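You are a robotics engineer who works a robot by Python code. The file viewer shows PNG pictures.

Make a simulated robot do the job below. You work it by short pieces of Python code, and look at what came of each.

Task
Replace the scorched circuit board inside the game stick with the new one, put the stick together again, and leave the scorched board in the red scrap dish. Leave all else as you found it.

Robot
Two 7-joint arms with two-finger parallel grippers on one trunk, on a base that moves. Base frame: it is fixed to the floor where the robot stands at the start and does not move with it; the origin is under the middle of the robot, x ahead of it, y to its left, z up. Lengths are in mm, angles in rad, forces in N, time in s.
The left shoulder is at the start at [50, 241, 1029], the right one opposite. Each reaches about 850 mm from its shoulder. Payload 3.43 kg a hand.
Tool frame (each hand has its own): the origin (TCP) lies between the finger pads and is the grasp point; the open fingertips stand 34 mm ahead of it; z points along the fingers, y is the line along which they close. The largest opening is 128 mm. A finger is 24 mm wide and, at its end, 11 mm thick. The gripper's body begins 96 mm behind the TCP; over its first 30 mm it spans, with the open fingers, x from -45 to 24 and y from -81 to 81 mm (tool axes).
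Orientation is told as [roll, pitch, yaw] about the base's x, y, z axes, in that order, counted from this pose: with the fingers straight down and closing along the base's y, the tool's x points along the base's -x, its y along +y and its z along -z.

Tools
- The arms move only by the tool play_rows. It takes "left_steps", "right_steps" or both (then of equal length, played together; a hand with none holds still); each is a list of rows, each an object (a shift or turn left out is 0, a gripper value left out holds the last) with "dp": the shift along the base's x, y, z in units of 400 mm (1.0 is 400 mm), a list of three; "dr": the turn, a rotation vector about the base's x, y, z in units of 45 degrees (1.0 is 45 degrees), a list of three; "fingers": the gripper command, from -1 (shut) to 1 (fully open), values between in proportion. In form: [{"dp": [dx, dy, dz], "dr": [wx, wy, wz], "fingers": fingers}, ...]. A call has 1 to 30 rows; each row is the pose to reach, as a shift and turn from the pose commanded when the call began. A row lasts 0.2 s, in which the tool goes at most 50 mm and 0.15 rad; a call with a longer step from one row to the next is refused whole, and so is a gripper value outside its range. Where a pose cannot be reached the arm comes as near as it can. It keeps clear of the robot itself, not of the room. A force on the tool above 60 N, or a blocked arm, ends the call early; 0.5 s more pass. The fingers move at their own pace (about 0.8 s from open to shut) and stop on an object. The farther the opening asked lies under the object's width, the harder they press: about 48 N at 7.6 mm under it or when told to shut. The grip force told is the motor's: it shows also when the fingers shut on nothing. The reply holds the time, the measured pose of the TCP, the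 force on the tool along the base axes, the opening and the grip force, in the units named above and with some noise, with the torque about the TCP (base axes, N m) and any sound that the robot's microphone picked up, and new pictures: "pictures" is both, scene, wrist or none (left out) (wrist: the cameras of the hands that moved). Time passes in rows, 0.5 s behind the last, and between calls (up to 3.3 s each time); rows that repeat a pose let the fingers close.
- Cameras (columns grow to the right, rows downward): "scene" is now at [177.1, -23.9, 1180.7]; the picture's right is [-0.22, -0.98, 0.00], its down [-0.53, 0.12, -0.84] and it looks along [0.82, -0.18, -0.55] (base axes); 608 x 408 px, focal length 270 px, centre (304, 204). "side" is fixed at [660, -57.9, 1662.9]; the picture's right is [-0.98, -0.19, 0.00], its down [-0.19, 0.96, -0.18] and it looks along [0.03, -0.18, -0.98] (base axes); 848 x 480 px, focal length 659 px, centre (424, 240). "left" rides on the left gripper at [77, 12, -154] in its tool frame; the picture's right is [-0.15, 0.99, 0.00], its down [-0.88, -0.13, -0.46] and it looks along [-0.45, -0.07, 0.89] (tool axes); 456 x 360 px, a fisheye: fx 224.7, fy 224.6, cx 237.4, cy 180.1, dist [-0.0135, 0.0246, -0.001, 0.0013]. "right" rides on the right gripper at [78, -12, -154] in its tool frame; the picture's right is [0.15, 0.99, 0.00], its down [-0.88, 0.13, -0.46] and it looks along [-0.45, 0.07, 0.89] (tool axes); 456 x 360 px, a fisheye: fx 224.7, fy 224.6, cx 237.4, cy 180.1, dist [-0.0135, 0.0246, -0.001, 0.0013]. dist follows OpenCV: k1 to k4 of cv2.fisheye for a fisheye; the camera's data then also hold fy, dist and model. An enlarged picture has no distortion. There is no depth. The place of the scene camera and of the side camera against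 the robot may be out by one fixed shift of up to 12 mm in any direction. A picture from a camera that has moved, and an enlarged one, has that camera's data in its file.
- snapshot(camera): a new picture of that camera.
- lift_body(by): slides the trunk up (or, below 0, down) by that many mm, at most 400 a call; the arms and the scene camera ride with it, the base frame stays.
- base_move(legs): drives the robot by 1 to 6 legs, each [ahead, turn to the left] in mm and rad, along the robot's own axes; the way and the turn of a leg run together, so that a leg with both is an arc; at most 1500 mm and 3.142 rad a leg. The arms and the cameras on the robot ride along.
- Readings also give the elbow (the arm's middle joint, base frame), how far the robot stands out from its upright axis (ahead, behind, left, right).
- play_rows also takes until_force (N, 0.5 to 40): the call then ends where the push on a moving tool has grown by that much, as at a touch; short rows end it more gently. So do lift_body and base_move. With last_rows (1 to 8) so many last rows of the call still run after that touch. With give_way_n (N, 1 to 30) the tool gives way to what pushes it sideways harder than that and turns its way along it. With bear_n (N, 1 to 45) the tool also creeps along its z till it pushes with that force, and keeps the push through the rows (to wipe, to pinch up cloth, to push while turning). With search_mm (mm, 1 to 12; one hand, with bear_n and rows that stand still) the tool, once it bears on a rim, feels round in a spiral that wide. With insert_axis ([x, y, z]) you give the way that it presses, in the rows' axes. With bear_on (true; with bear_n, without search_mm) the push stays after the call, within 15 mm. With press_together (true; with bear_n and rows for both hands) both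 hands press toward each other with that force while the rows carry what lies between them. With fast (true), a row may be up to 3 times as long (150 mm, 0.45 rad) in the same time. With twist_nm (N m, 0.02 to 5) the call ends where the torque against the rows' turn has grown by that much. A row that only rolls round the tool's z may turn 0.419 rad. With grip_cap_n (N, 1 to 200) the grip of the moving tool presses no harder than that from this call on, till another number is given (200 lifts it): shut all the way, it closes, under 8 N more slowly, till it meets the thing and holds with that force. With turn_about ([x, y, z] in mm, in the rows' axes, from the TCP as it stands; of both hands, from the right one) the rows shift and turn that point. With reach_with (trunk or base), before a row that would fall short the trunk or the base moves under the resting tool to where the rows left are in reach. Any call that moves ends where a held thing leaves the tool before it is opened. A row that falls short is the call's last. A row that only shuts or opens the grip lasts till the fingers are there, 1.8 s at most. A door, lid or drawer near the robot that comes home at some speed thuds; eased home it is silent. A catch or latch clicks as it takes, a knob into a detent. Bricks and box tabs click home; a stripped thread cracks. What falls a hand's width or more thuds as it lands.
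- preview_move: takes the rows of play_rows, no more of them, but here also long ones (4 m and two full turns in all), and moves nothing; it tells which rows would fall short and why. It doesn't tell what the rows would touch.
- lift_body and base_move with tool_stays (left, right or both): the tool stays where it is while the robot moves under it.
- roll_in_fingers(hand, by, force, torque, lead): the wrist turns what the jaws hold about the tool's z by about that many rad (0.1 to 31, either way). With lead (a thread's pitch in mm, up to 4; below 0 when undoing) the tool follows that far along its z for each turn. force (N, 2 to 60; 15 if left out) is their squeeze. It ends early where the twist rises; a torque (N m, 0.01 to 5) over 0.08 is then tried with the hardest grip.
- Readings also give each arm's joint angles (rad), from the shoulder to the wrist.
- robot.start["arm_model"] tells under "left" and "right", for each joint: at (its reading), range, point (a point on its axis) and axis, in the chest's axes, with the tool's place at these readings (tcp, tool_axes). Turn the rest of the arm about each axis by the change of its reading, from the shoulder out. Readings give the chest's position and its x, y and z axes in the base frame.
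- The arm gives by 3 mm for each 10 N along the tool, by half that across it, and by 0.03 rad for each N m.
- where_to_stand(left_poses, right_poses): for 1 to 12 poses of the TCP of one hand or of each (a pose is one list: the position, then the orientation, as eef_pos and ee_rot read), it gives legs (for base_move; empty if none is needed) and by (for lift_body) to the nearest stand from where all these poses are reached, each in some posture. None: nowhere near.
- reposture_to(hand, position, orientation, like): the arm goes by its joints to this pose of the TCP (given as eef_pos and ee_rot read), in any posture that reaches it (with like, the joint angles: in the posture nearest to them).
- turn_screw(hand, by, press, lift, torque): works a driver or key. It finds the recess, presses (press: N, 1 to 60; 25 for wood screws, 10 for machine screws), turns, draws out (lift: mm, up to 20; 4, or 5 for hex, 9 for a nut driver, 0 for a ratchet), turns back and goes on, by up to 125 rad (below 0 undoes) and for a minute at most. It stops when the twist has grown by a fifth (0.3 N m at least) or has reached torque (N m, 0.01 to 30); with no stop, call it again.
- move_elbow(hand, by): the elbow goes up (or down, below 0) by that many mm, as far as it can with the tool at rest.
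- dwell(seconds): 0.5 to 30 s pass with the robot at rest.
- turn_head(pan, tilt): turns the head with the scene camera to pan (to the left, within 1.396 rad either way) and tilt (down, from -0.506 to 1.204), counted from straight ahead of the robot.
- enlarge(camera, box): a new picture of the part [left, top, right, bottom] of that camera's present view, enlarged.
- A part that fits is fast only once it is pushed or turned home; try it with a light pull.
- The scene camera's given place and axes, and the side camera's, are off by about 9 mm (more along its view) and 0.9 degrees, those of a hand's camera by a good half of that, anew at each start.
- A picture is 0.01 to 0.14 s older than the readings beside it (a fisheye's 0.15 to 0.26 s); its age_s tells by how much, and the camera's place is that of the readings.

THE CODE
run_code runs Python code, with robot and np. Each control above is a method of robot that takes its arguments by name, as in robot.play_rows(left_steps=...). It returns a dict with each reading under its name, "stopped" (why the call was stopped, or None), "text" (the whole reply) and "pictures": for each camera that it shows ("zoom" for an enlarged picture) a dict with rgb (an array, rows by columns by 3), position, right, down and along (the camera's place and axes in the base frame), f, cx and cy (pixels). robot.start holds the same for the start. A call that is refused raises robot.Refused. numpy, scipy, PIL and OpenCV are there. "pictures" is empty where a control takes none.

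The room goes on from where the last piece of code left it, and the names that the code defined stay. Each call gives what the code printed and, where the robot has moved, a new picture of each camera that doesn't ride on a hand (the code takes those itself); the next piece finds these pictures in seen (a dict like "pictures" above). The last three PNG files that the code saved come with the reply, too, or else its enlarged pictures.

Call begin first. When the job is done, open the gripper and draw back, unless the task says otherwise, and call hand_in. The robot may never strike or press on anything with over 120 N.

Request:
begin()

```text
The code runs in /workdir/runs/start0.
time_s: 0.0
left_eef_pos: [437.5, 48.1, 950.2]
left_ee_rot: [0.0, 0.0, 0.0]
left_ft_force: [-0.2, 0.0, -0.1]
left_moment: [-0.03, 0.0, -0.01]
left_gripper_width: 128.1
left_grip_force: 0.1
left_joint angles: [1.777, 0.319, -1.339, 1.569, -1.367, 1.862, -1.838]
left_elbow: [345.3, 319.9, 1095.6]
right_eef_pos: [362.5, -250.8, 910.5]
right_ee_rot: [-0.001, 0.001, 0.001]
right_ft_force: [0.3, -0.3, -0.2]
right_moment: [0.01, 0.01, -0.02]
right_gripper_width: 128.0
right_grip_force: 0.1
right_joint angles: [1.442, 0.983, -0.991, 2.117, -1.375, 2.011, -1.984]
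right_elbow: [236.6, -490.2, 1018.0]
trunk travel left (down, up): [-200.0, 201.0]
robot x, y, heading: [-2.4, -1.6, 0.005]
stands out: [483.0, 280.0, 384.0, 560.0]
chest position: [-1.2, 0.0, 1029.5]
chest axes: [[1.0, 0.0, 0.0], [0.0, 1.0, 0.0], [0.0, 0.0, 1.0]]
head pan, tilt: [-0.22, 0.578]
at 0 s; pictures: scene, side
```

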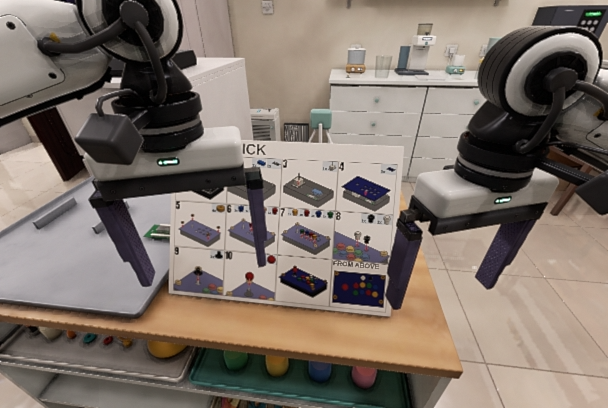

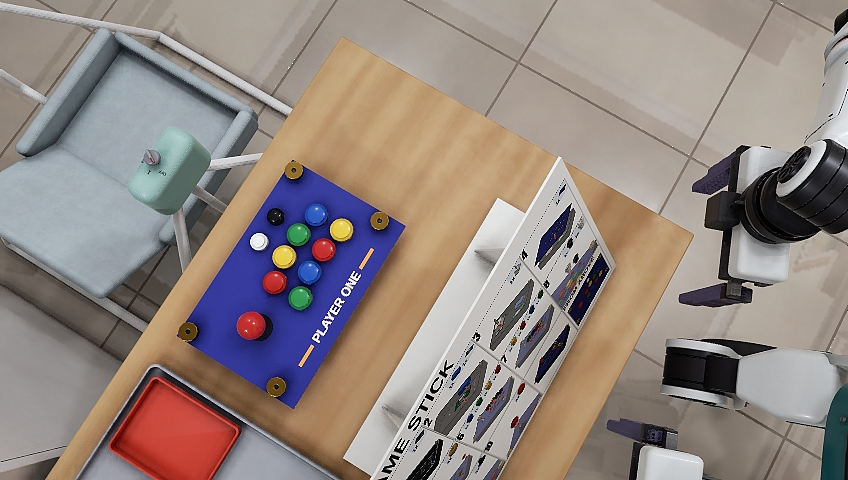

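```python
from PIL import Image
import json
def save(p,name):
    Image.fromarray(np.asarray(p['rgb']).astype(np.uint8)).save(name)
print(robot.start.keys())
print(robot.start['arm_model'])
r=robot.enlarge(camera='scene',box=[160,130,410,320]); save(r['pictures']['zoom'],'a.png'); print(r['text'])
r=robot.enlarge(camera='side',box=[150,130,430,420]); save(r['pictures']['zoom'],'b.png'); print(r['pictures']['zoom']['rgb'].shape)
```

```text
dict_keys(['stopped', 'text', 'time_s', 'left_eef_pos', 'left_ee_rot', 'left_ft_force', 'left_moment', 'left_gripper_width', 'left_grip_force', 'left_joint angles', 'left_elbow', 'right_eef_pos', 'right_ee_rot', 'right_ft_force', 'right_moment', 'right_gripper_width', 'right_grip_force', 'right_joint angles', 'right_elbow', 'trunk travel left (down, up)', 'robot x, y, heading', 'stands out', 'chest position', 'chest axes', 'head pan, tilt', 'pictures', 'arm_model'])
{'left': {'at': [1.77744, 0.31887, -1.33937, 1.56905, -1.36607, 1.86244, -1.83836], 'range': [[-1.15192, 2.96706], [-0.40143, 2.56563], [-2.56563, 2.56563], [0.03491, 2.51327], [-2.86234, 2.86234], [-2.00713, 2.00713], [-3.00197, 3.00197]], 'point': [[50.0, 176.7, 0.0], [50.0, 241.1, 0.0], [136.4, 270.3, 18.1], [343.1, 319.9, 66.2], [386.0, 237.5, 97.6], [437.7, 49.1, 156.3], [437.7, 49.1, 101.3]], 'axis': [[0.0, -1.0, 0.0], [-0.2052, 0.0, 0.9787], [-0.9294, -0.3136, -0.1949], [0.2702, -0.2178, -0.9378], [-0.2533, 0.9237, -0.2875], [0.9644, 0.2643, -0.0003], [0.0003, 0.0001, 1.0]], 'slides': [False, False, False, False, False, False, False], 'tcp': [437.6, 49.0, -79.7], 'tool_axes': [[-1.0, 0.0, 0.0003], [0.0, 1.0, -0.0001], [-0.0003, -0.0001, -1.0]]}, 'right': {'at': [1.44234, 0.9821, -0.991, 2.11708, -1.37602, 2.00992, -1.98426], 'range': [[-1.15192, 2.96706], [-0.40143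, 2.56563], [-2.56563, 2.56563], [0.03491, 2.51327], [-2.86234, 2.86234], [-2.00713, 2.00713], [-3.00197, 3.00197]], 'point': [[50.0, -176.8, 0.0], [50.0, -241.2, 0.0], [101.2, -318.5, -6.6], [235.9, -489.7, -13.0], [288.1, -419.5, 31.4], [362.3, -250.4, 118.1], [362.3, -250.4, 63.1]], 'axis': [[0.0, -1.0, 0.0], [-0.128, 0.0, -0.9918], [0.5507, -0.8317, -0.0711], [-0.3448, -0.3042, 0.888], [0.3635, 0.8289, 0.4251], [-0.9158, 0.4016, -0.0001], [0.0, -0.0001, -1.0]], 'slides': [False, False, False, False, False, False, False], 'tcp': [362.3, -250.4, -117.9], 'tool_axes': [[-1.0, -0.0001, 0.0], [-0.0001, 1.0, -0.0001], [0.0, -0.0001, -1.0]]}}
2.15 times; it has an f, cx and cy of its own
(480, 848, 3)
at 0 s; pictures: a.png, b.png
```

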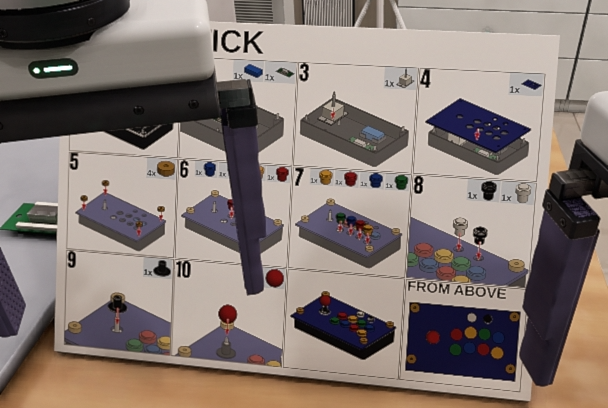

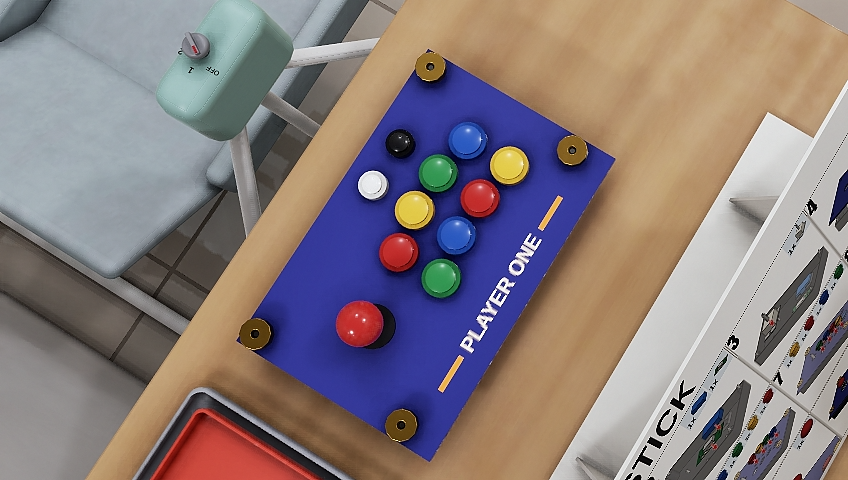

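```python
import cv2
from scipy.spatial.transform import Rotation as Rot
def ray(p,u,v):
    f=p['f']; fy=p.get('fy',f) or f
    if p.get('model') and 'fish' in str(p.get('model')):
        K=np.array([[f,0,p['cx']],[0,fy,p['cy']],[0,0,1.]])
        x,y=cv2.fisheye.undistortPoints(np.array([[[u,v]]],float),K,np.array(p['dist'],float)).ravel()
    else:
        x=(u-p['cx'])/f; y=(v-p['cy'])/fy
    d=np.array(p['right'])*x+np.array(p['down'])*y+np.array(p['along'])
    return np.array(p['position'],float), d/np.linalg.norm(d)
def onz(p,u,v,z):
    o,d=ray(p,u,v); return o+d*(z-o[2])/d[2]
def tri(*obs):
    A=np.zeros((3,3));b=np.zeros(3);rs=[]
    for p,u,v in obs:
        o,d=ray(p,u,v);M=np.eye(3)-np.outer(d,d);A+=M;b+=M@o;rs.append((o,M))
    X=np.linalg.solve(A,b)
    return X,[round(float(np.linalg.norm(M@(X-o))),1) for o,M in rs]
def proj(p,X):
    X=np.array(X,float)-np.array(p['position']); c=np.array([X@np.array(p['right']),X@np.array(p['down']),X@np.array(p['along'])])
    f=p['f']; fy=p.get('fy',f) or f
    if p.get('model') and 'fish' in str(p.get('model')):
        K=np.array([[f,0,p['cx']],[0,fy,p['cy']],[0,0,1.]])
        return cv2.fisheye.distortPoints(np.array([[c[:2]/c[2]]]),K,np.array(p['dist'],float)).ravel()
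    return np.array([p['cx']+f*c[0]/c[2],p['cy']+fy*c[1]/c[2]])
np.set_printoptions(precision=3,suppress=True,linewidth=160)
S0=robot.start['pictures']
print({k:v for k,v in S0['scene'].items() if k!='rgb'})
print('table corner',tri((S0['scene'],462,374),(S0['side'],692,235)))
print('sheet top right',tri((S0['scene'],404,147),(S0['side'],560,157)))
print('sheet bot right',tri((S0['scene'],390,317),(S0['side'],615,264)))
l=robot.snapshot(camera='left')['pictures']['left']; rr=robot.snapshot(camera='right')['pictures']['right']
print({k:v for k,v in l.items() if k!='rgb'})
save(l,'a.png');save(rr,'b.png')
```

```text
{'position': array([ 177.1,  -23.9, 1180.7]), 'right': array([-0.217, -0.976,  0.   ]), 'down': array([-0.533,  0.119, -0.838]), 'along': array([ 0.818, -0.182, -0.546]), 'f': 270.3, 'cx': 304.0, 'cy': 204.0, 'age_s': 0.047}
table corner (array([ 321.462, -301.95 ,  742.93 ]), [1.5, 1.5])
sheet top right (array([ 563.775, -284.4  , 1012.657]), [1.7, 1.7])
sheet bot right (array([ 425.971, -236.263,  755.36 ]), [2.2, 2.2])
{'position': array([ 359.6,   59.1, 1102.1]), 'right': array([0.147, 0.989, 0.   ]), 'down': array([ 0.88 , -0.131,  0.456]), 'along': array([ 0.451, -0.067, -0.89 ]), 'f': 224.7, 'cx': 237.4, 'cy': 180.1, 'fy': 224.6, 'dist': array([-0.013,  0.025, -0.001,  0.001]), 'model': 'fisheye', 'age_s': 0.213}
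at 0 s; pictures: a.png, b.png
```

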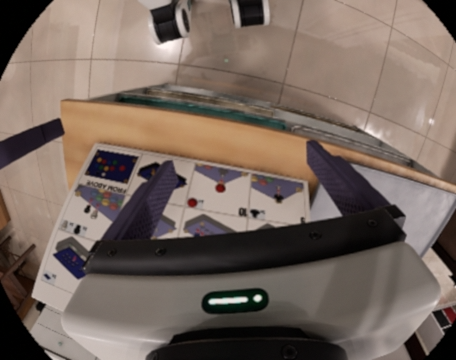

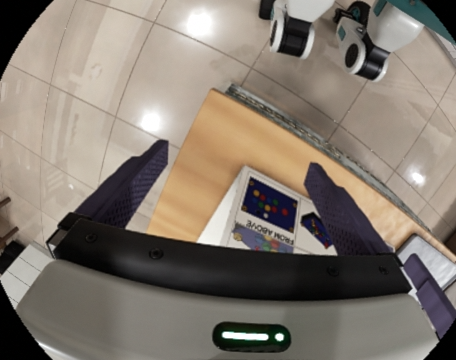

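```python
sd=S0['side']
for n,(u,v) in dict(c1=(692,235),c2=(343,37),e1=(565,480),e2=(48,480),st1=(497,198),st2=(344,457),tray=(152,362)).items(): print(n,onz(sd,u,v,745))
for n,(u,v) in dict(p1=(294,160),p2=(406,224),p3=(294,408),p4=(177,336)).items(): print(n,onz(sd,u,v,800))
def rows_lin(dp=(0,0,0),dr=(0,0,0),n=None,fingers=None,step=40,rstep=0.12):
    dp=np.array(dp,float);dr=np.array(dr,float)
    if n is None: n=max(1,int(np.ceil(max(np.linalg.norm(dp)/step,np.linalg.norm(dr)/rstep))))
    out=[]
    for i in range(1,n+1):
        r={'dp':list(dp*i/n/400),'dr':list(dr*i/n/(np.pi/4))}
        if fingers is not None: r['fingers']=fingers
        out.append(r)
    return out
r=robot.play_rows(left_steps=rows_lin((-40,260,60),n=8),right_steps=rows_lin((-60,-100,60),n=8),pictures='scene');print(r['text'])
r=robot.enlarge(camera='scene',box=[160,130,410,320]); save(r['pictures']['zoom'],'a.png')
```

```text
c1 [ 321.393 -302.751  745.   ]
c2 [ 871.734 -501.586  745.   ]
e1 [445.958  59.301 745.   ]
e2 [1118.922  192.741  745.   ]
st1 [ 601.851 -302.1    745.   ]
st2 [739.945  87.756 745.   ]
tray [1024.66    17.082  745.   ]
p1 [ 885.489 -286.104  800.   ]
p2 [ 718.34  -228.643  800.   ]
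p3 [810.394  33.052 800.   ]
p4 [979.879 -25.731 800.   ]
time_s: 2.1
left_eef_pos: [396.6, 307.5, 1010.6]
left_ee_rot: [-0.001, 0.0, -0.002]
left_ft_force: [-0.3, 0.7, -0.3]
left_moment: [0.01, 0.0, 0.01]
left_gripper_width: 128.1
left_grip_force: 0.1
left_joint angles: [2.199, 1.035, -1.66, 1.782, -1.143, 1.936, -2.328]
left_elbow: [190.8, 498.8, 1129.8]
right_eef_pos: [303.2, -351.1, 972.2]
right_ee_rot: [0.001, 0.001, 0.001]
right_ft_force: [0.3, -0.7, 0.2]
right_moment: [0.01, 0.01, -0.01]
right_gripper_width: 128.0
right_grip_force: 0.1
right_joint angles: [2.114, 1.381, -1.489, 2.136, -1.121, 2.018, -2.278]
right_elbow: [116.7, -541.3, 1072.8]
left joints allow a turn about the tool's z of: [0.698, -5.585]
right joints allow a turn about the tool's z of: [5.236, -0.698]
trunk travel left (down, up): [-200.0, 201.0]
robot x, y, heading: [-2.4, -1.6, 0.005]
stands out: [445.0, 280.0, 562.0, 605.0]
chest position: [-0.8, -0.8, 1028.5]
chest axes: [[1.0, 0.0, -0.0002], [0.0, 1.0, 0.0002], [0.0002, -0.0002, 1.0]]
head pan, tilt: [-0.22, 0.578]
at 2 s; pictures: scene, side, a.png
```

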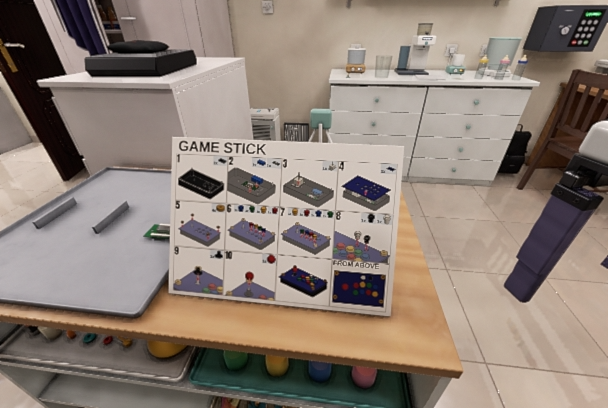

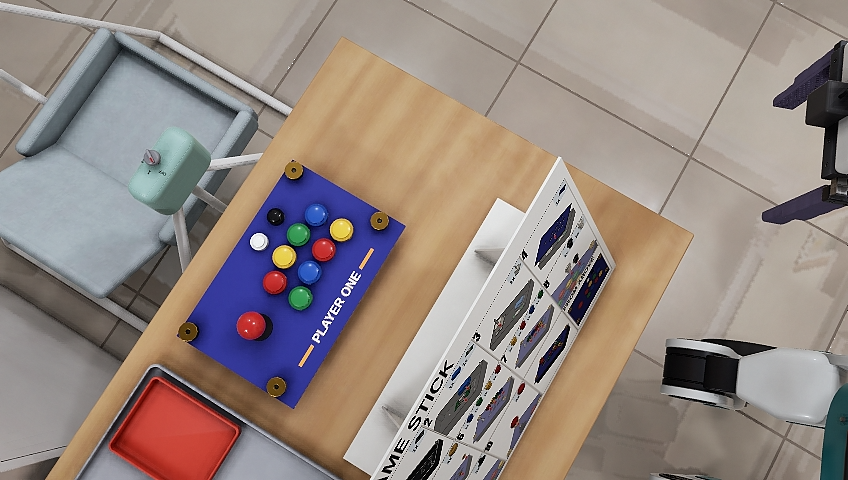

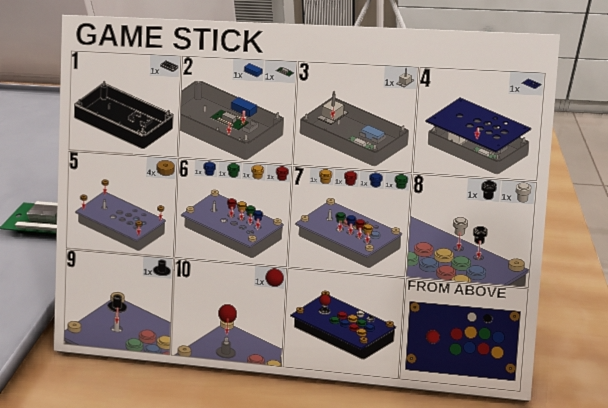

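```python
def zoom(cam,box,name=None):
    p=robot.enlarge(camera=cam,box=[int(round(b)) for b in box])['pictures']['zoom']
    if name: save(p,name)
    return p
zoom('scene',[170,148,285,210],'a.png');zoom('scene',[280,152,400,215],'b.png');zoom('scene',[170,195,285,255],'c.png')
```

```text
at 2 s; pictures: a.png, b.png, c.png
```

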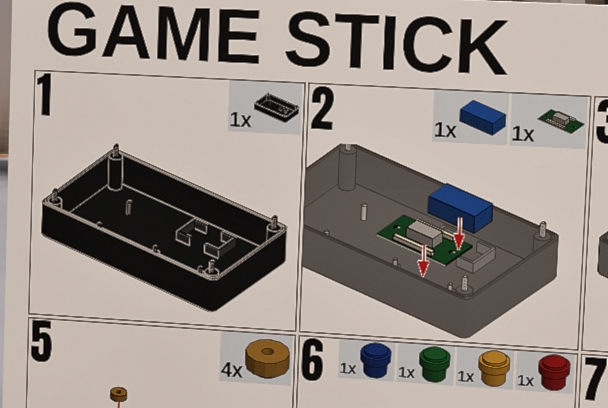

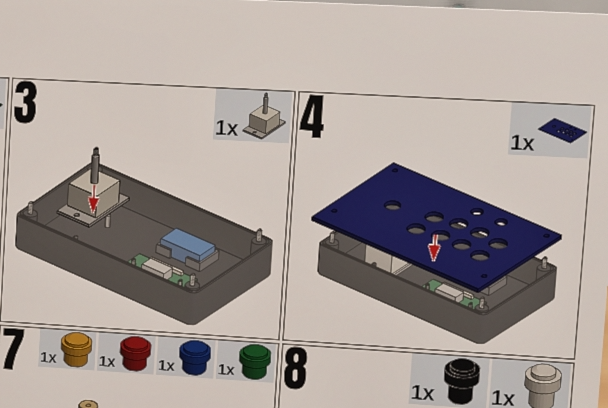

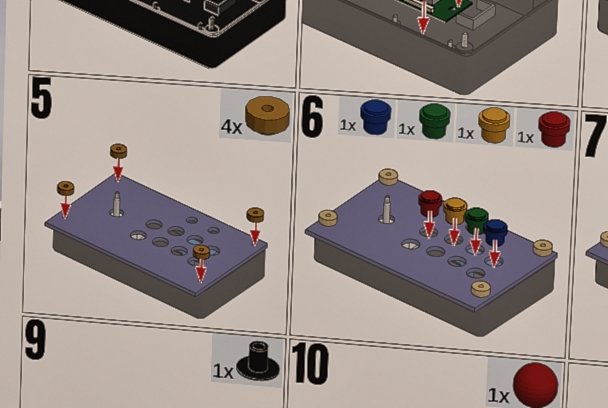

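```python
zoom('scene',[275,200,395,265],'a.png');zoom('scene',[168,242,283,305],'b.png');zoom('scene',[275,252,395,315],'c.png')
```

```text
at 2 s; pictures: a.png, b.png, c.png
```

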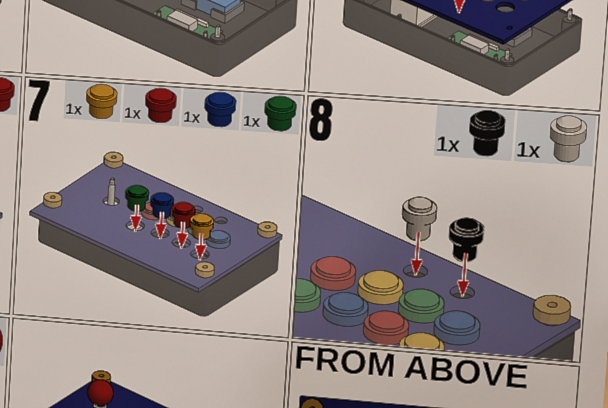

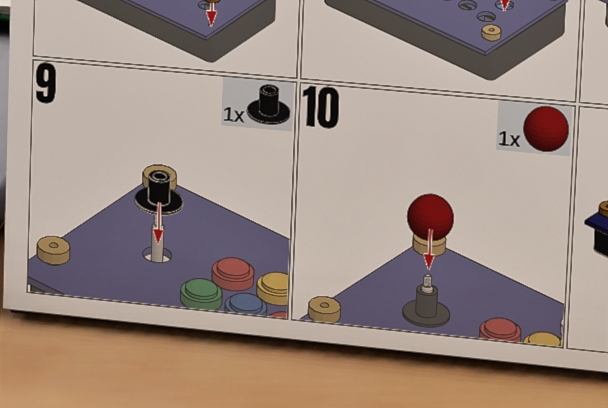

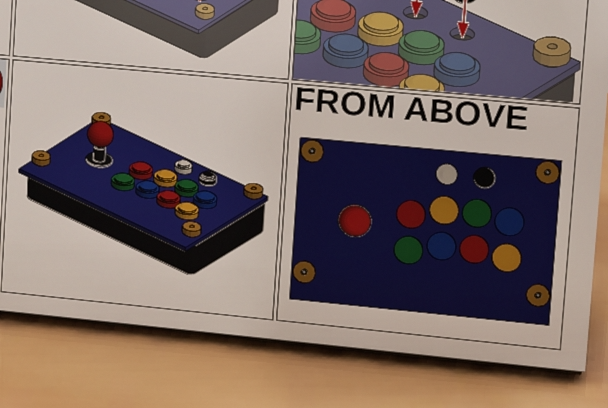

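```python
r=robot.lift_body(by=195);print(r['text'])
r=robot.turn_head(pan=0.35,tilt=0.65); T1=r['pictures']['scene']; save(T1,'a.png')
r=robot.turn_head(pan=-0.9,tilt=0.65); save(r['pictures']['scene'],'b.png')
r=robot.turn_head(pan=1.2,tilt=0.65); save(r['pictures']['scene'],'c.png')
r=robot.turn_head(pan=0.0,tilt=0.65)
```

```text
time_s: 5.0
left_eef_pos: [397.0, 308.6, 1203.3]
left_ee_rot: [0.001, 0.003, 0.0]
left_ft_force: [0.1, -0.1, 0.0]
left_moment: [-0.01, -0.01, 0.0]
left_gripper_width: 128.1
left_grip_force: 0.0
left_joint angles: [2.215, 1.03, -1.677, 1.78, -1.138, 1.934, -2.33]
left_elbow: [192.4, 497.4, 1324.5]
right_eef_pos: [302.8, -349.5, 1166.8]
right_ee_rot: [-0.001, 0.001, 0.001]
right_ft_force: [-0.2, -1.3, 0.6]
right_moment: [-0.04, -0.03, -0.03]
right_gripper_width: 128.0
right_grip_force: 0.1
right_joint angles: [2.169, 1.377, -1.545, 2.133, -1.115, 2.012, -2.279]
right_elbow: [114.8, -543.3, 1265.3]
trunk travel left (down, up): [-395.0, 6.0]
robot x, y, heading: [-2.4, -1.6, 0.005]
stands out: [445.0, 280.0, 561.0, 604.0]
chest position: [0.0, -1.4, 1221.4]
chest axes: [[1.0, 0.0, -0.0002], [0.0, 1.0, 0.0], [0.0002, 0.0, 1.0]]
head pan, tilt: [-0.22, 0.578]
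at 12 s; pictures: scene, side, a.png, b.png, c.png
```

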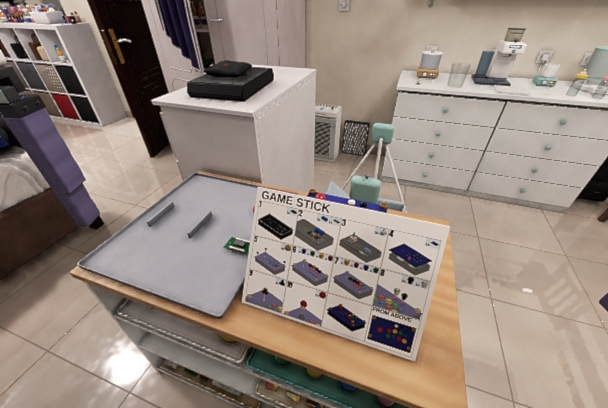

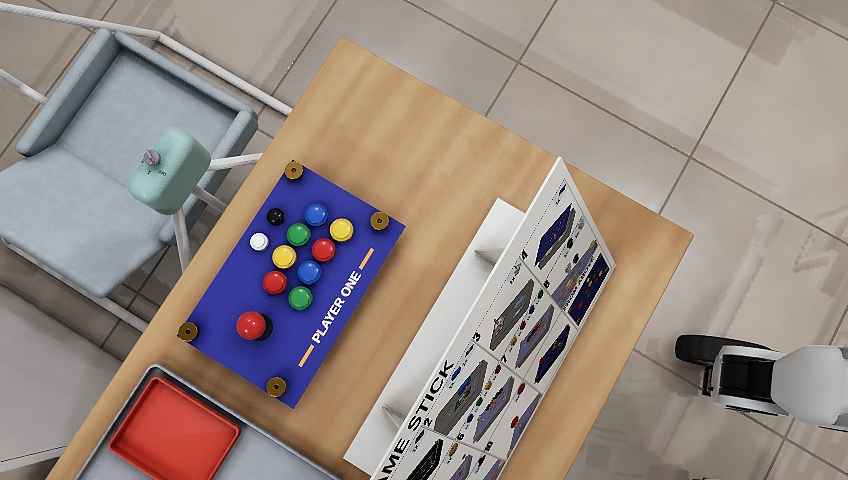

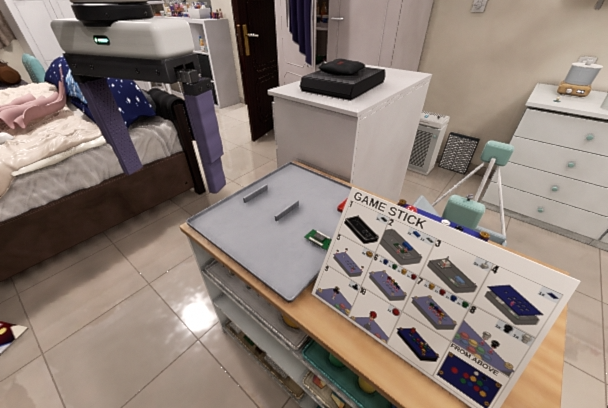

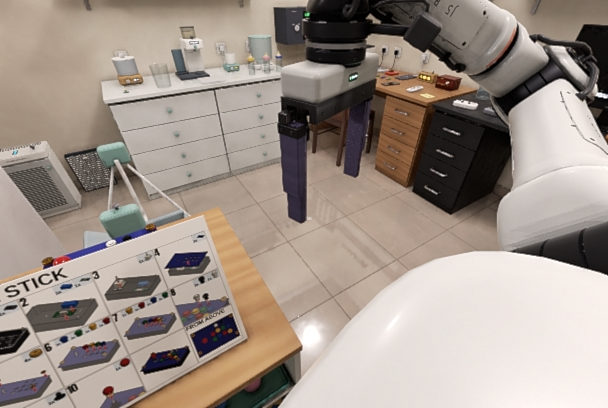

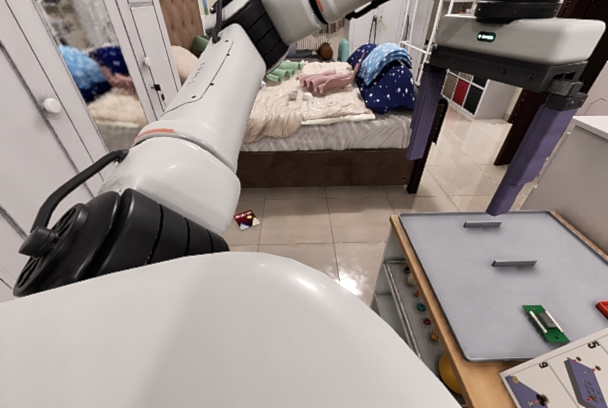

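```python
r=robot.turn_head(pan=0.35,tilt=0.65)
Z1=zoom('scene',[225,155,375,275],'a.png')
Z2=zoom('scene',[285,215,350,260],'b.png')
Z3=zoom('side',[165,280,325,420],'c.png')
```

```text
at 14 s; pictures: scene, side, a.png, b.png, c.png
```

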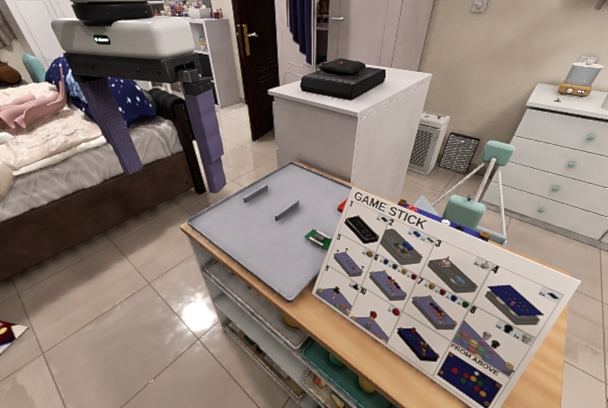

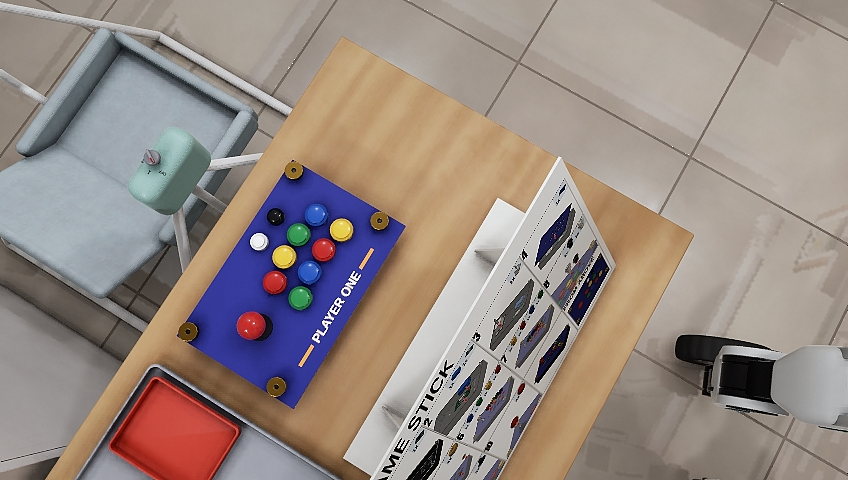

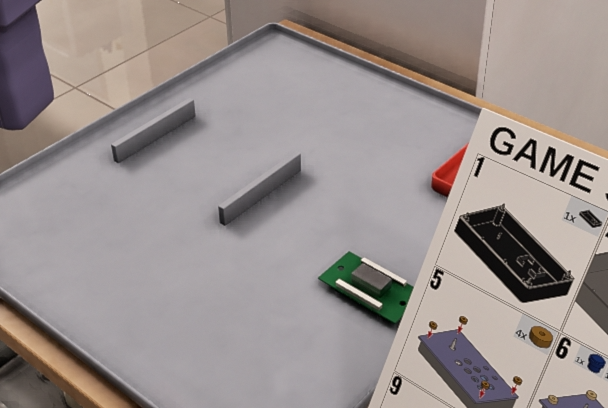

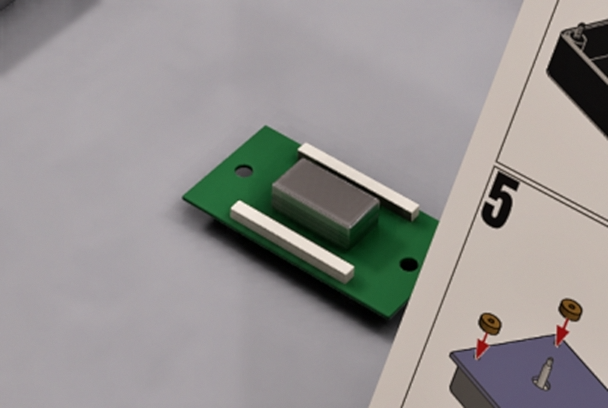

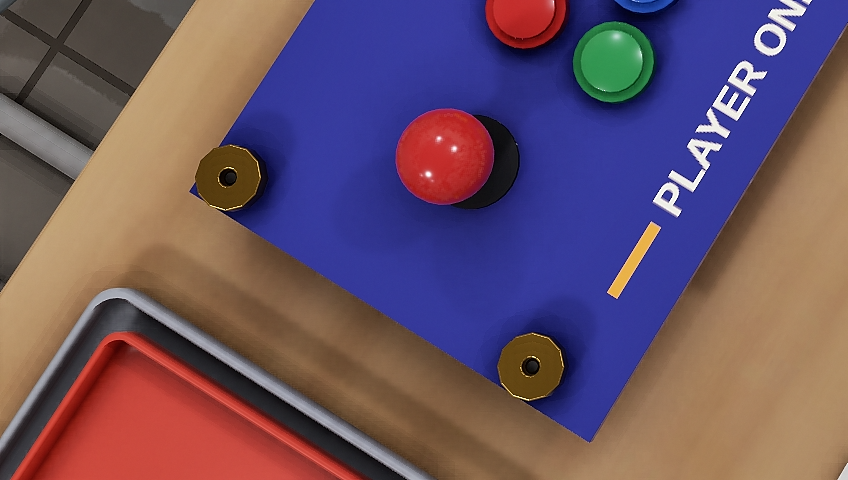

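```python
TH=np.radians(-19.4); O=np.array([321.4,-302.7,0]); EA=np.array([np.cos(TH),np.sin(TH),0]); EB=np.array([-np.sin(TH),np.cos(TH),0]); EZ=np.array([0,0,1.])
def toT(X): X=np.array(X,float)-O; return np.array([X@EA,X@EB,X[2]])
def frT(a,b,z): return O+a*EA+b*EB+z*EZ
for n,(u,v,z) in dict(r1a=(116,162,748),r1b=(195,118,748),r2a=(222,224,748),r2b=(301,172,748),trayfar=(272,24,755),dish=(433,180,765)).items(): print(n,toT(onz(Z1,u,v,z)))
for n,(u,v,z) in dict(h1=(243,171,753),h2=(409,264,753),c1=(183,198,753),c2=(266,126,753),c3=(388,316,753)).items(): print(n,toT(onz(Z2,u,v,z)))
print('tray',toT(onz(T1,186,221,755)),toT(onz(T1,290,302,755)),'table',toT(onz(T1,180,227,745)))
for n,(u,v,z) in dict(n1=(294,171,815),n2=(379,220,815),n3=(276,386,815),n4=(187,331,815),d1=(154,376,765),d2=(241,428,765),d3=(109,446,765),wheel=(675,347,90),swingtop=(170,170,1000)).items(): print(n,toT(onz(sd,u,v,z)),onz(sd,u,v,z))
r=robot.turn_head(pan=0,tilt=1.2); save(r['pictures']['scene'],'a.png')
save(robot.snapshot(camera='left')['pictures']['left'],'b.png');save(robot.snapshot(camera='right')['pictures']['right'],'c.png')
```

```text
r1a [233.952 966.863 748.   ]
r1b [351.691 961.617 748.   ]
r2a [233.418 801.269 748.   ]
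r2b [351.757 795.51  748.   ]
trayfar [ 574.581 1037.579  755.   ]
dish [413.567 664.174 765.   ]
h1 [255.605 663.567 753.   ]
h2 [255.806 590.492 753.   ]
c1 [231.114 671.414 753.   ]
c2 [279.757 671.912 753.   ]
c3 [231.422 581.87  753.   ]
tray [  31.144 1033.919  755.   ] [ 26.334 548.093 755.   ] table [   5.584 1033.935  745.   ]
n1 [513.313 218.298 815.   ] [ 878.079 -267.299  815.   ]
n2 [381.157 217.63  815.   ] [ 753.204 -224.033  815.   ]
n3 [381.719 465.649 815.   ] [836.117   9.719 815.   ]
n4 [516.642 465.88  815.   ] [963.456 -34.88  815.   ]
d1 [537.344 544.795 765.   ] [1009.194   32.678  765.   ]
d2 [400.456 541.675 765.   ] [879.043  75.204 765.   ]
d3 [536.654 648.74  765.   ] [1043.07  130.95  765.  ]
wheel [-255.318   16.267   90.   ] [  85.981 -202.55    90.   ]
swingtop [ 565.036  310.48  1000.   ] [ 957.484 -197.532 1000.   ]
at 15 s; pictures: scene, side, a.png, b.png, c.png
```

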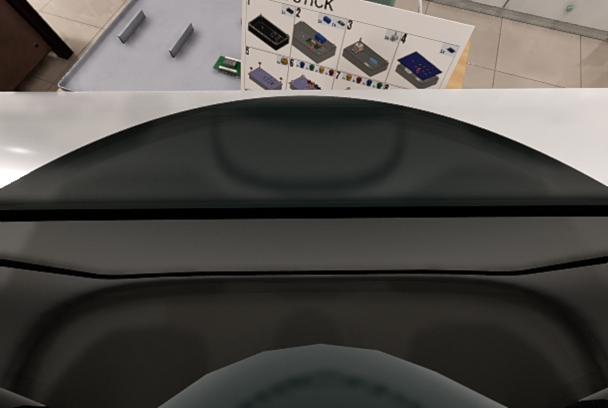

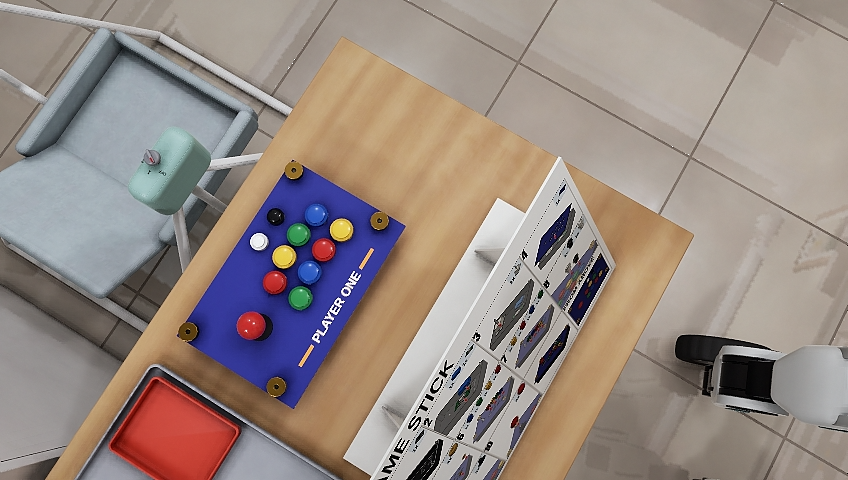

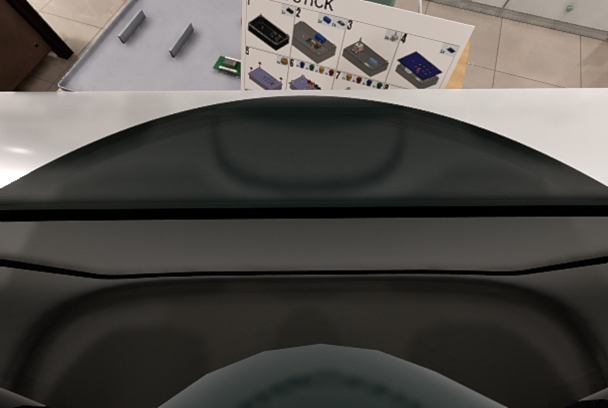

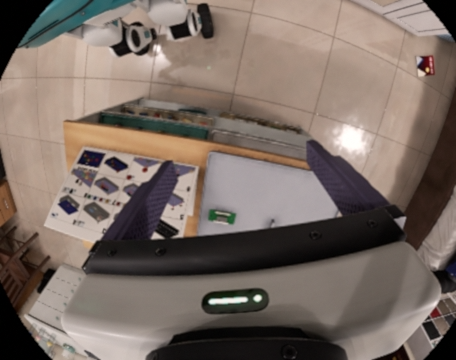

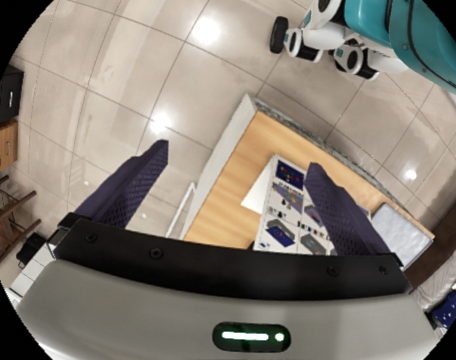

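```python
r=robot.turn_head(pan=0,tilt=0.7)
ZL=zoom('left',[60,0,260,130],'a.png'); ZR=zoom('right',[250,0,450,130],'b.png'); ZS=zoom('side',[600,260,848,480],'c.png')
for z in (ZL,ZR): print({k:v for k,v in z.items() if k!='rgb'},z['rgb'].shape)
```

```text
{'position': array([ 318.6,  317.8, 1357.8]), 'right': array([0.146, 0.989, 0.   ]), 'down': array([ 0.881, -0.13 ,  0.456]), 'along': array([ 0.451, -0.067, -0.89 ]), 'f': 300.8, 'cx': 416.7, 'cy': 473.8, 'age_s': 0.207} (456, 456, 3)
{'position': array([ 225.6, -361.3, 1321.9]), 'right': array([-0.146,  0.989, -0.001]), 'down': array([0.881, 0.13 , 0.455]), 'along': array([ 0.45 ,  0.066, -0.891]), 'f': 218.4, 'cx': -12.6, 'cy': 468.2, 'age_s': 0.21} (456, 456, 3)
at 16 s; pictures: scene, side, a.png, b.png, c.png
```

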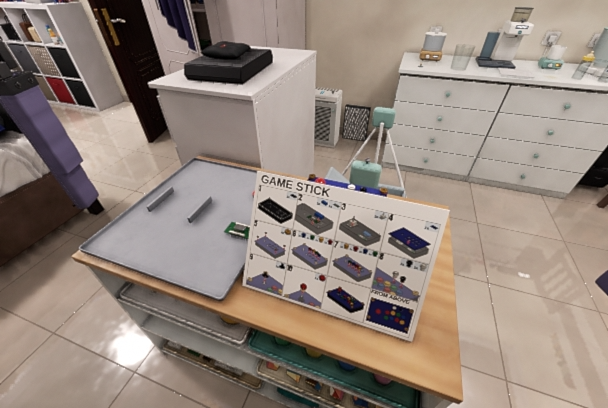

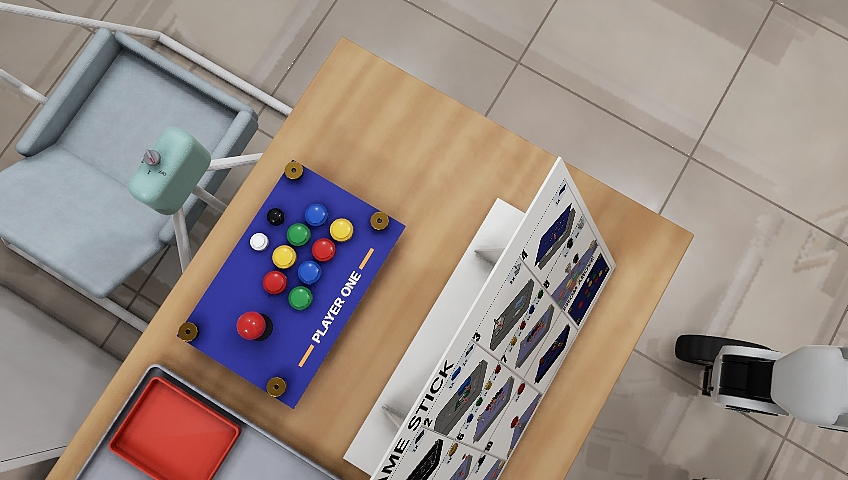

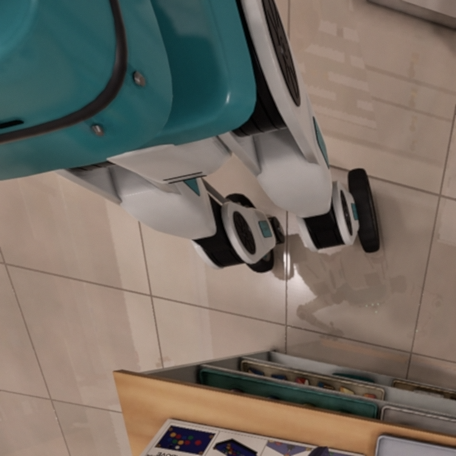

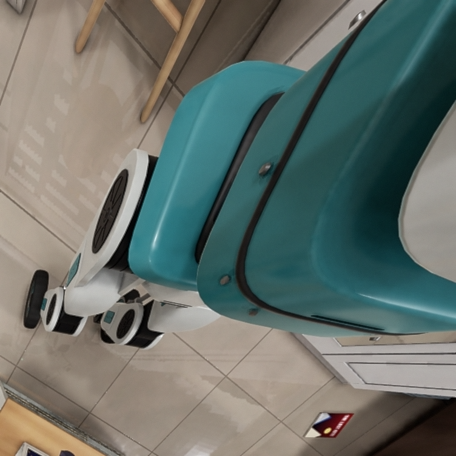

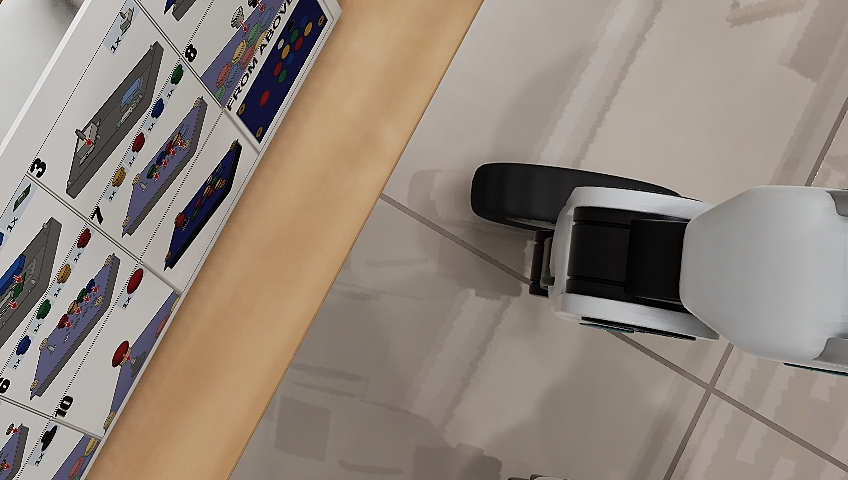

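```python
import time
print('knee',tri((ZL,212,266),(ZS,556,260),(ZR,55,331)))
print('chair',toT(onz(ZR,145,118,0)),toT(onz(ZR,80,50,0)), 'robot',toT([0,0,0]))
for n,(u,v,z) in dict(swingfoot=(290,113,15),sf2=(165,38,15),sf3=(0,0,15),seat=(255,115,350)).items(): print(n,toT(onz(sd,u,v,z)))
r=robot.turn_head(pan=-1.39,tilt=0.5); P=r['pictures']['scene']; save(P,'a.png')
r=robot.turn_head(pan=-0.7,tilt=0.6); P2=r['pictures']['scene']; save(P2,'b.png')
PR=zoom('right',[20,0,400,300],'c.png')
```

```text
knee (array([ 131.39 , -144.729,  468.971]), [14.7, 25.0, 14.9])
chair [-1047.422    62.618     0.   ] [-1048.906  -244.038     0.   ] robot [-403.697  178.757    0.   ]
swingfoot [867.461 -27.651  15.   ]
sf2 [1271.771  -35.352   15.   ]
sf3 [1721.495  101.473   15.   ]
seat [800.263  88.856 350.   ]
at 20 s; pictures: scene, side, a.png, b.png, c.png
```

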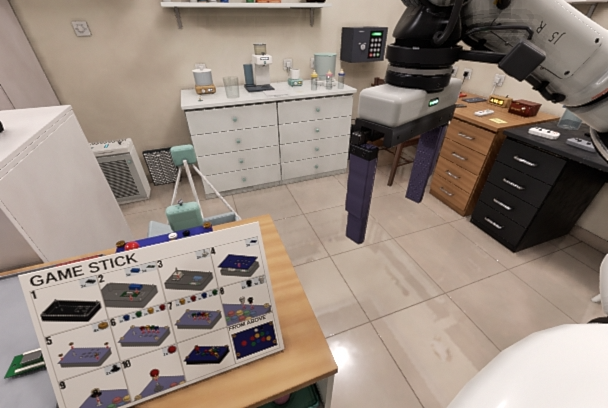

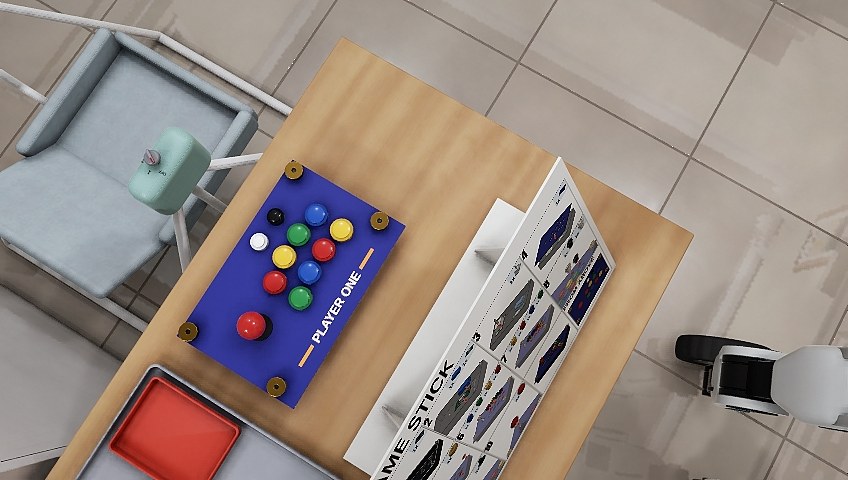

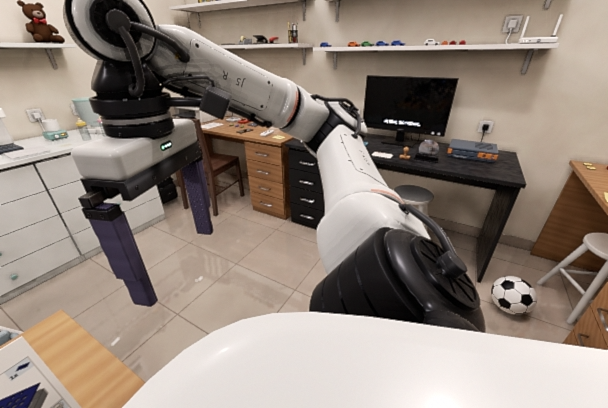

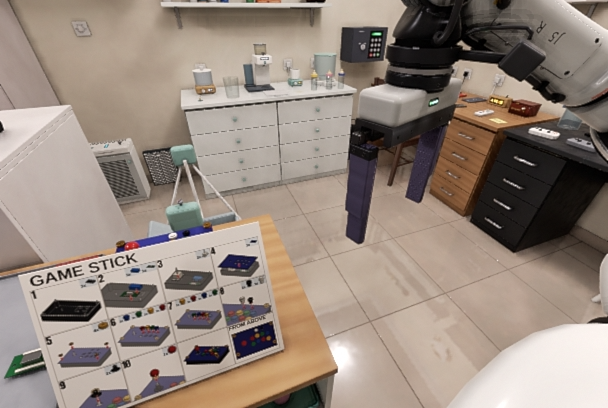

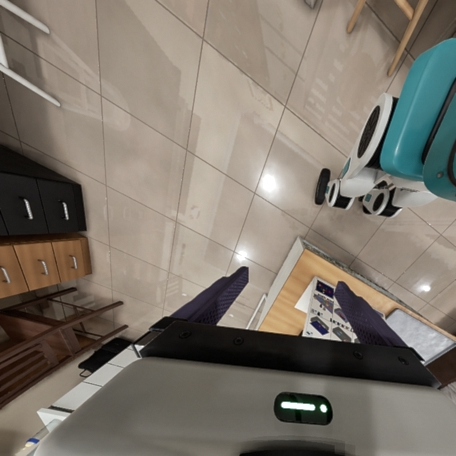

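```python
print('drawers',toT(onz(PR,85,230,0)),toT(onz(PR,60,105,0)),toT(onz(PR,92,272,0)),toT(onz(PR,310,8,0)))
def st():
    return robot.dwell(seconds=0.5)
def show(r):
    x,y,h=r['robot x, y, heading']
    print('t',r['time_s'],'stop',r['stopped'],'| base T',toT([x,y,0])[:2].round(0),'head',round(np.degrees(h-TH),1),'chest z',r['chest position'][2])
    for s in ('left','right'):
        print(' ',s,'T',toT(r[s+'_eef_pos']).round(1),'rot',r[s+'_ee_rot'],'F',r[s+'_ft_force'],'M',r[s+'_moment'],'w',r[s+'_gripper_width'],'g',r[s+'_grip_force'])
r=robot.base_move(legs=[[0,-1.914],[720,0],[0,np.pi/2]]); show(r)
r=robot.turn_head(pan=0.5,tilt=0.7)
```

```text
drawers [  836.329 -1679.289     0.   ] [   30.209 -1715.252     0.   ] [ 1271.576 -1672.735     0.   ] [-1005.901  -473.583     0.   ]
t 31.9 stop None | base T [-403. -521.] head -1.3 chest z 1221.5
  left T [   0.6 -226.1 1203.6] rot [0.0, -0.001, -0.366] F [0.0, 0.8, 0.5] M [-0.03, 0.0, -0.04] w 128.1 g 0.2
  right T [-108.5 -880.1 1166.4] rot [0.001, 0.001, -0.362] F [0.6, 0.6, -0.2] M [0.03, -0.01, 0.01] w 128.0 g 0.1
at 34 s; pictures: scene, side
```

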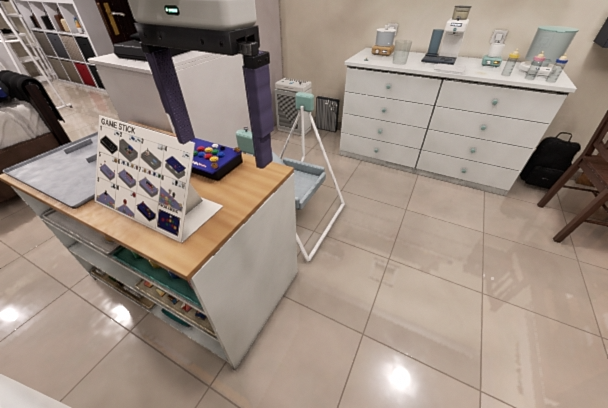

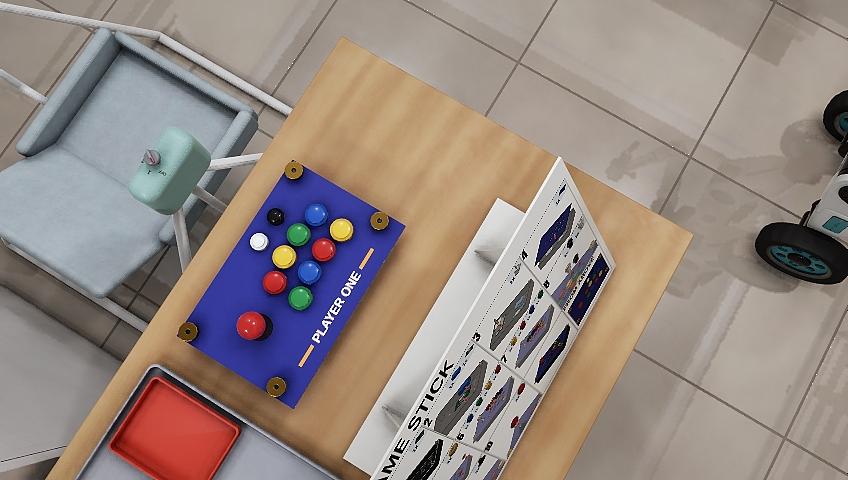

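```python
r=robot.base_move(legs=[[0,0.022],[780,0],[0,np.pi/2]]); show(r)
r=robot.turn_head(pan=0,tilt=0.7); V1=r['pictures']['scene']
u,v=proj(V1,frT(440,340,790)); print(u,v)
ZV1=zoom('scene',[u-55,v-40,u+55,v+40],'a.png')
```

```text
t 42.4 stop None | base T [ 384. -525.] head 89.0 chest z 1220.7
  left T [  80.4 -122.4 1203.8] rot [-0.001, 0.0, 1.206] F [-0.4, 0.6, -0.3] M [0.0, -0.01, 0.03] w 128.1 g 0.1
  right T [ 736.9 -231.4 1167.7] rot [0.001, 0.0, 1.206] F [-0.5, -0.2, 0.0] M [-0.03, -0.01, 0.04] w 128.0 g 0.0
315.6994805078793 200.75464037137826
at 44 s; pictures: scene, side, a.png
```

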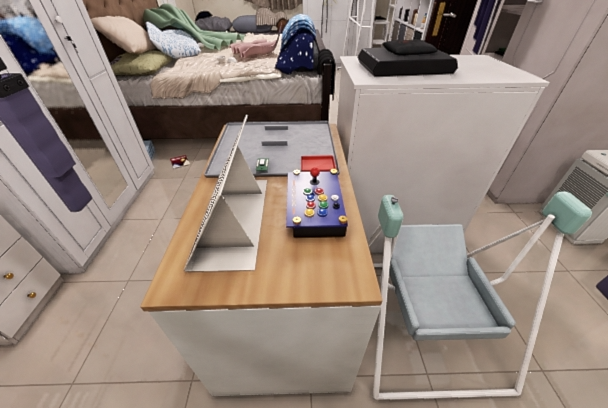

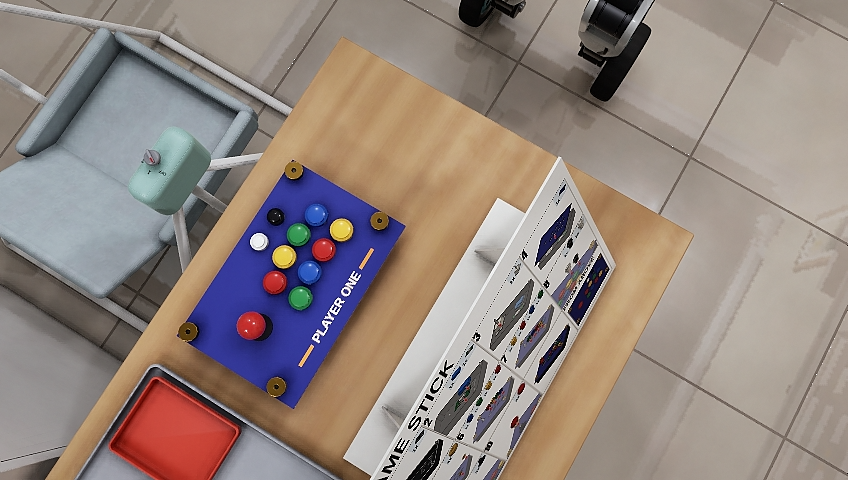

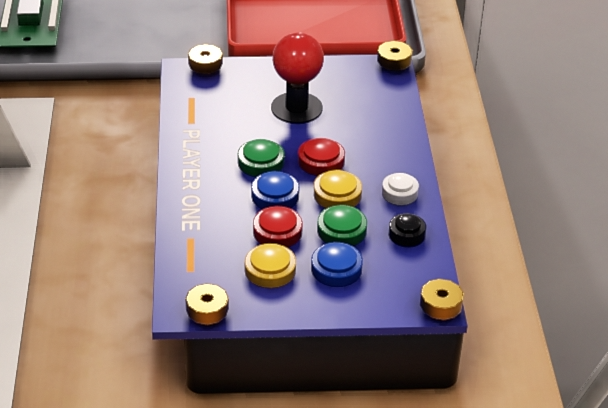

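```python
ZSD=zoom('side',[150,130,430,420])
for n,(a,b) in dict(n1=((442,293),(430,67)),n2=((207,298),(572,150)),n3=((205,52),(401,425)),n4=((394,49),(255,333)),ball=((298,58),(359,324)),p2=((153,333),(616,158)),p3=((162,59),(431,461)),green=((260,151),(440,277)),red=((321,150),(397,252)),white=((400,184),(372,185))).items():
    X,e=tri((ZV1,*a),(ZSD,*b)); print(n,toT(X),e)
for n,(a,b) in dict(c1=((142,307),(692,235)),c2=((381,303),(343,37)),hubknob=((386,198),(151,157)),sheettop=((229,157),(560,157))).items():
    X,e=tri((V1,*a),(sd,*b)); print(n,toT(X),e)
print('floor corners',toT(onz(V1,211,396,0)),toT(onz(V1,351,393,0)),'swing foot',toT(onz(V1,377,401,10)))
r=robot.lift_body(by=-330);show(r)
r=robot.turn_head(pan=0,tilt=0.4); V2=r['pictures']['scene']
u,v=proj(V2,frT(440,300,800)); print(u,v)
ZV2=zoom('scene',[u-52,v-35,u+52,v+35],'a.png')
```

```text
n1 [511.827 218.865 821.376] [0.2, 0.2]
n2 [378.389 218.833 821.022] [0.9, 0.9]
n3 [378.549 464.641 826.188] [0.7, 0.7]
n4 [511.244 463.724 826.929] [0.4, 0.4]
ball [440.387 415.514 852.516] [0.6, 0.6]
p2 [347.212 204.589 807.929] [0.6, 0.6]
p3 [347.249 477.513 812.261] [0.3, 0.3]
green [413.782 356.283 820.767] [1.1, 1.1]
red [453.158 356.948 820.26 ] [1.0, 1.0]
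white [500.009 322.621 818.347] [0.4, 0.4]
c1 [ -0.92   -0.47  745.137] [1.0, 1.0]
c2 [583.527  -4.869 744.477] [1.7, 1.7]
hubknob [666.421 300.497 833.877] [10.6, 10.6]
sheettop [ 234.371  125.639 1083.509] [10.6, 10.6]
floor corners [-1.835  9.843  0.   ] [592.901   4.754   0.   ] swing foot [694.888 -28.848  10.   ]
t 48.5 stop None | base T [ 384. -525.] head 89.0 chest z 891.2
  left T [  80.4 -121.4  874.7] rot [-0.001, 0.0, 1.206] F [-1.0, -0.2, 0.6] M [0.04, 0.0, 0.01] w 128.1 g 0.0
  right T [ 736.9 -231.7  838.3] rot [0.001, 0.0, 1.206] F [0.4, -0.1, -0.1] M [0.0, -0.02, 0.0] w 128.0 g 0.1
319.5441802048208 201.08578933539133
at 50 s; pictures: scene, side, a.png
```

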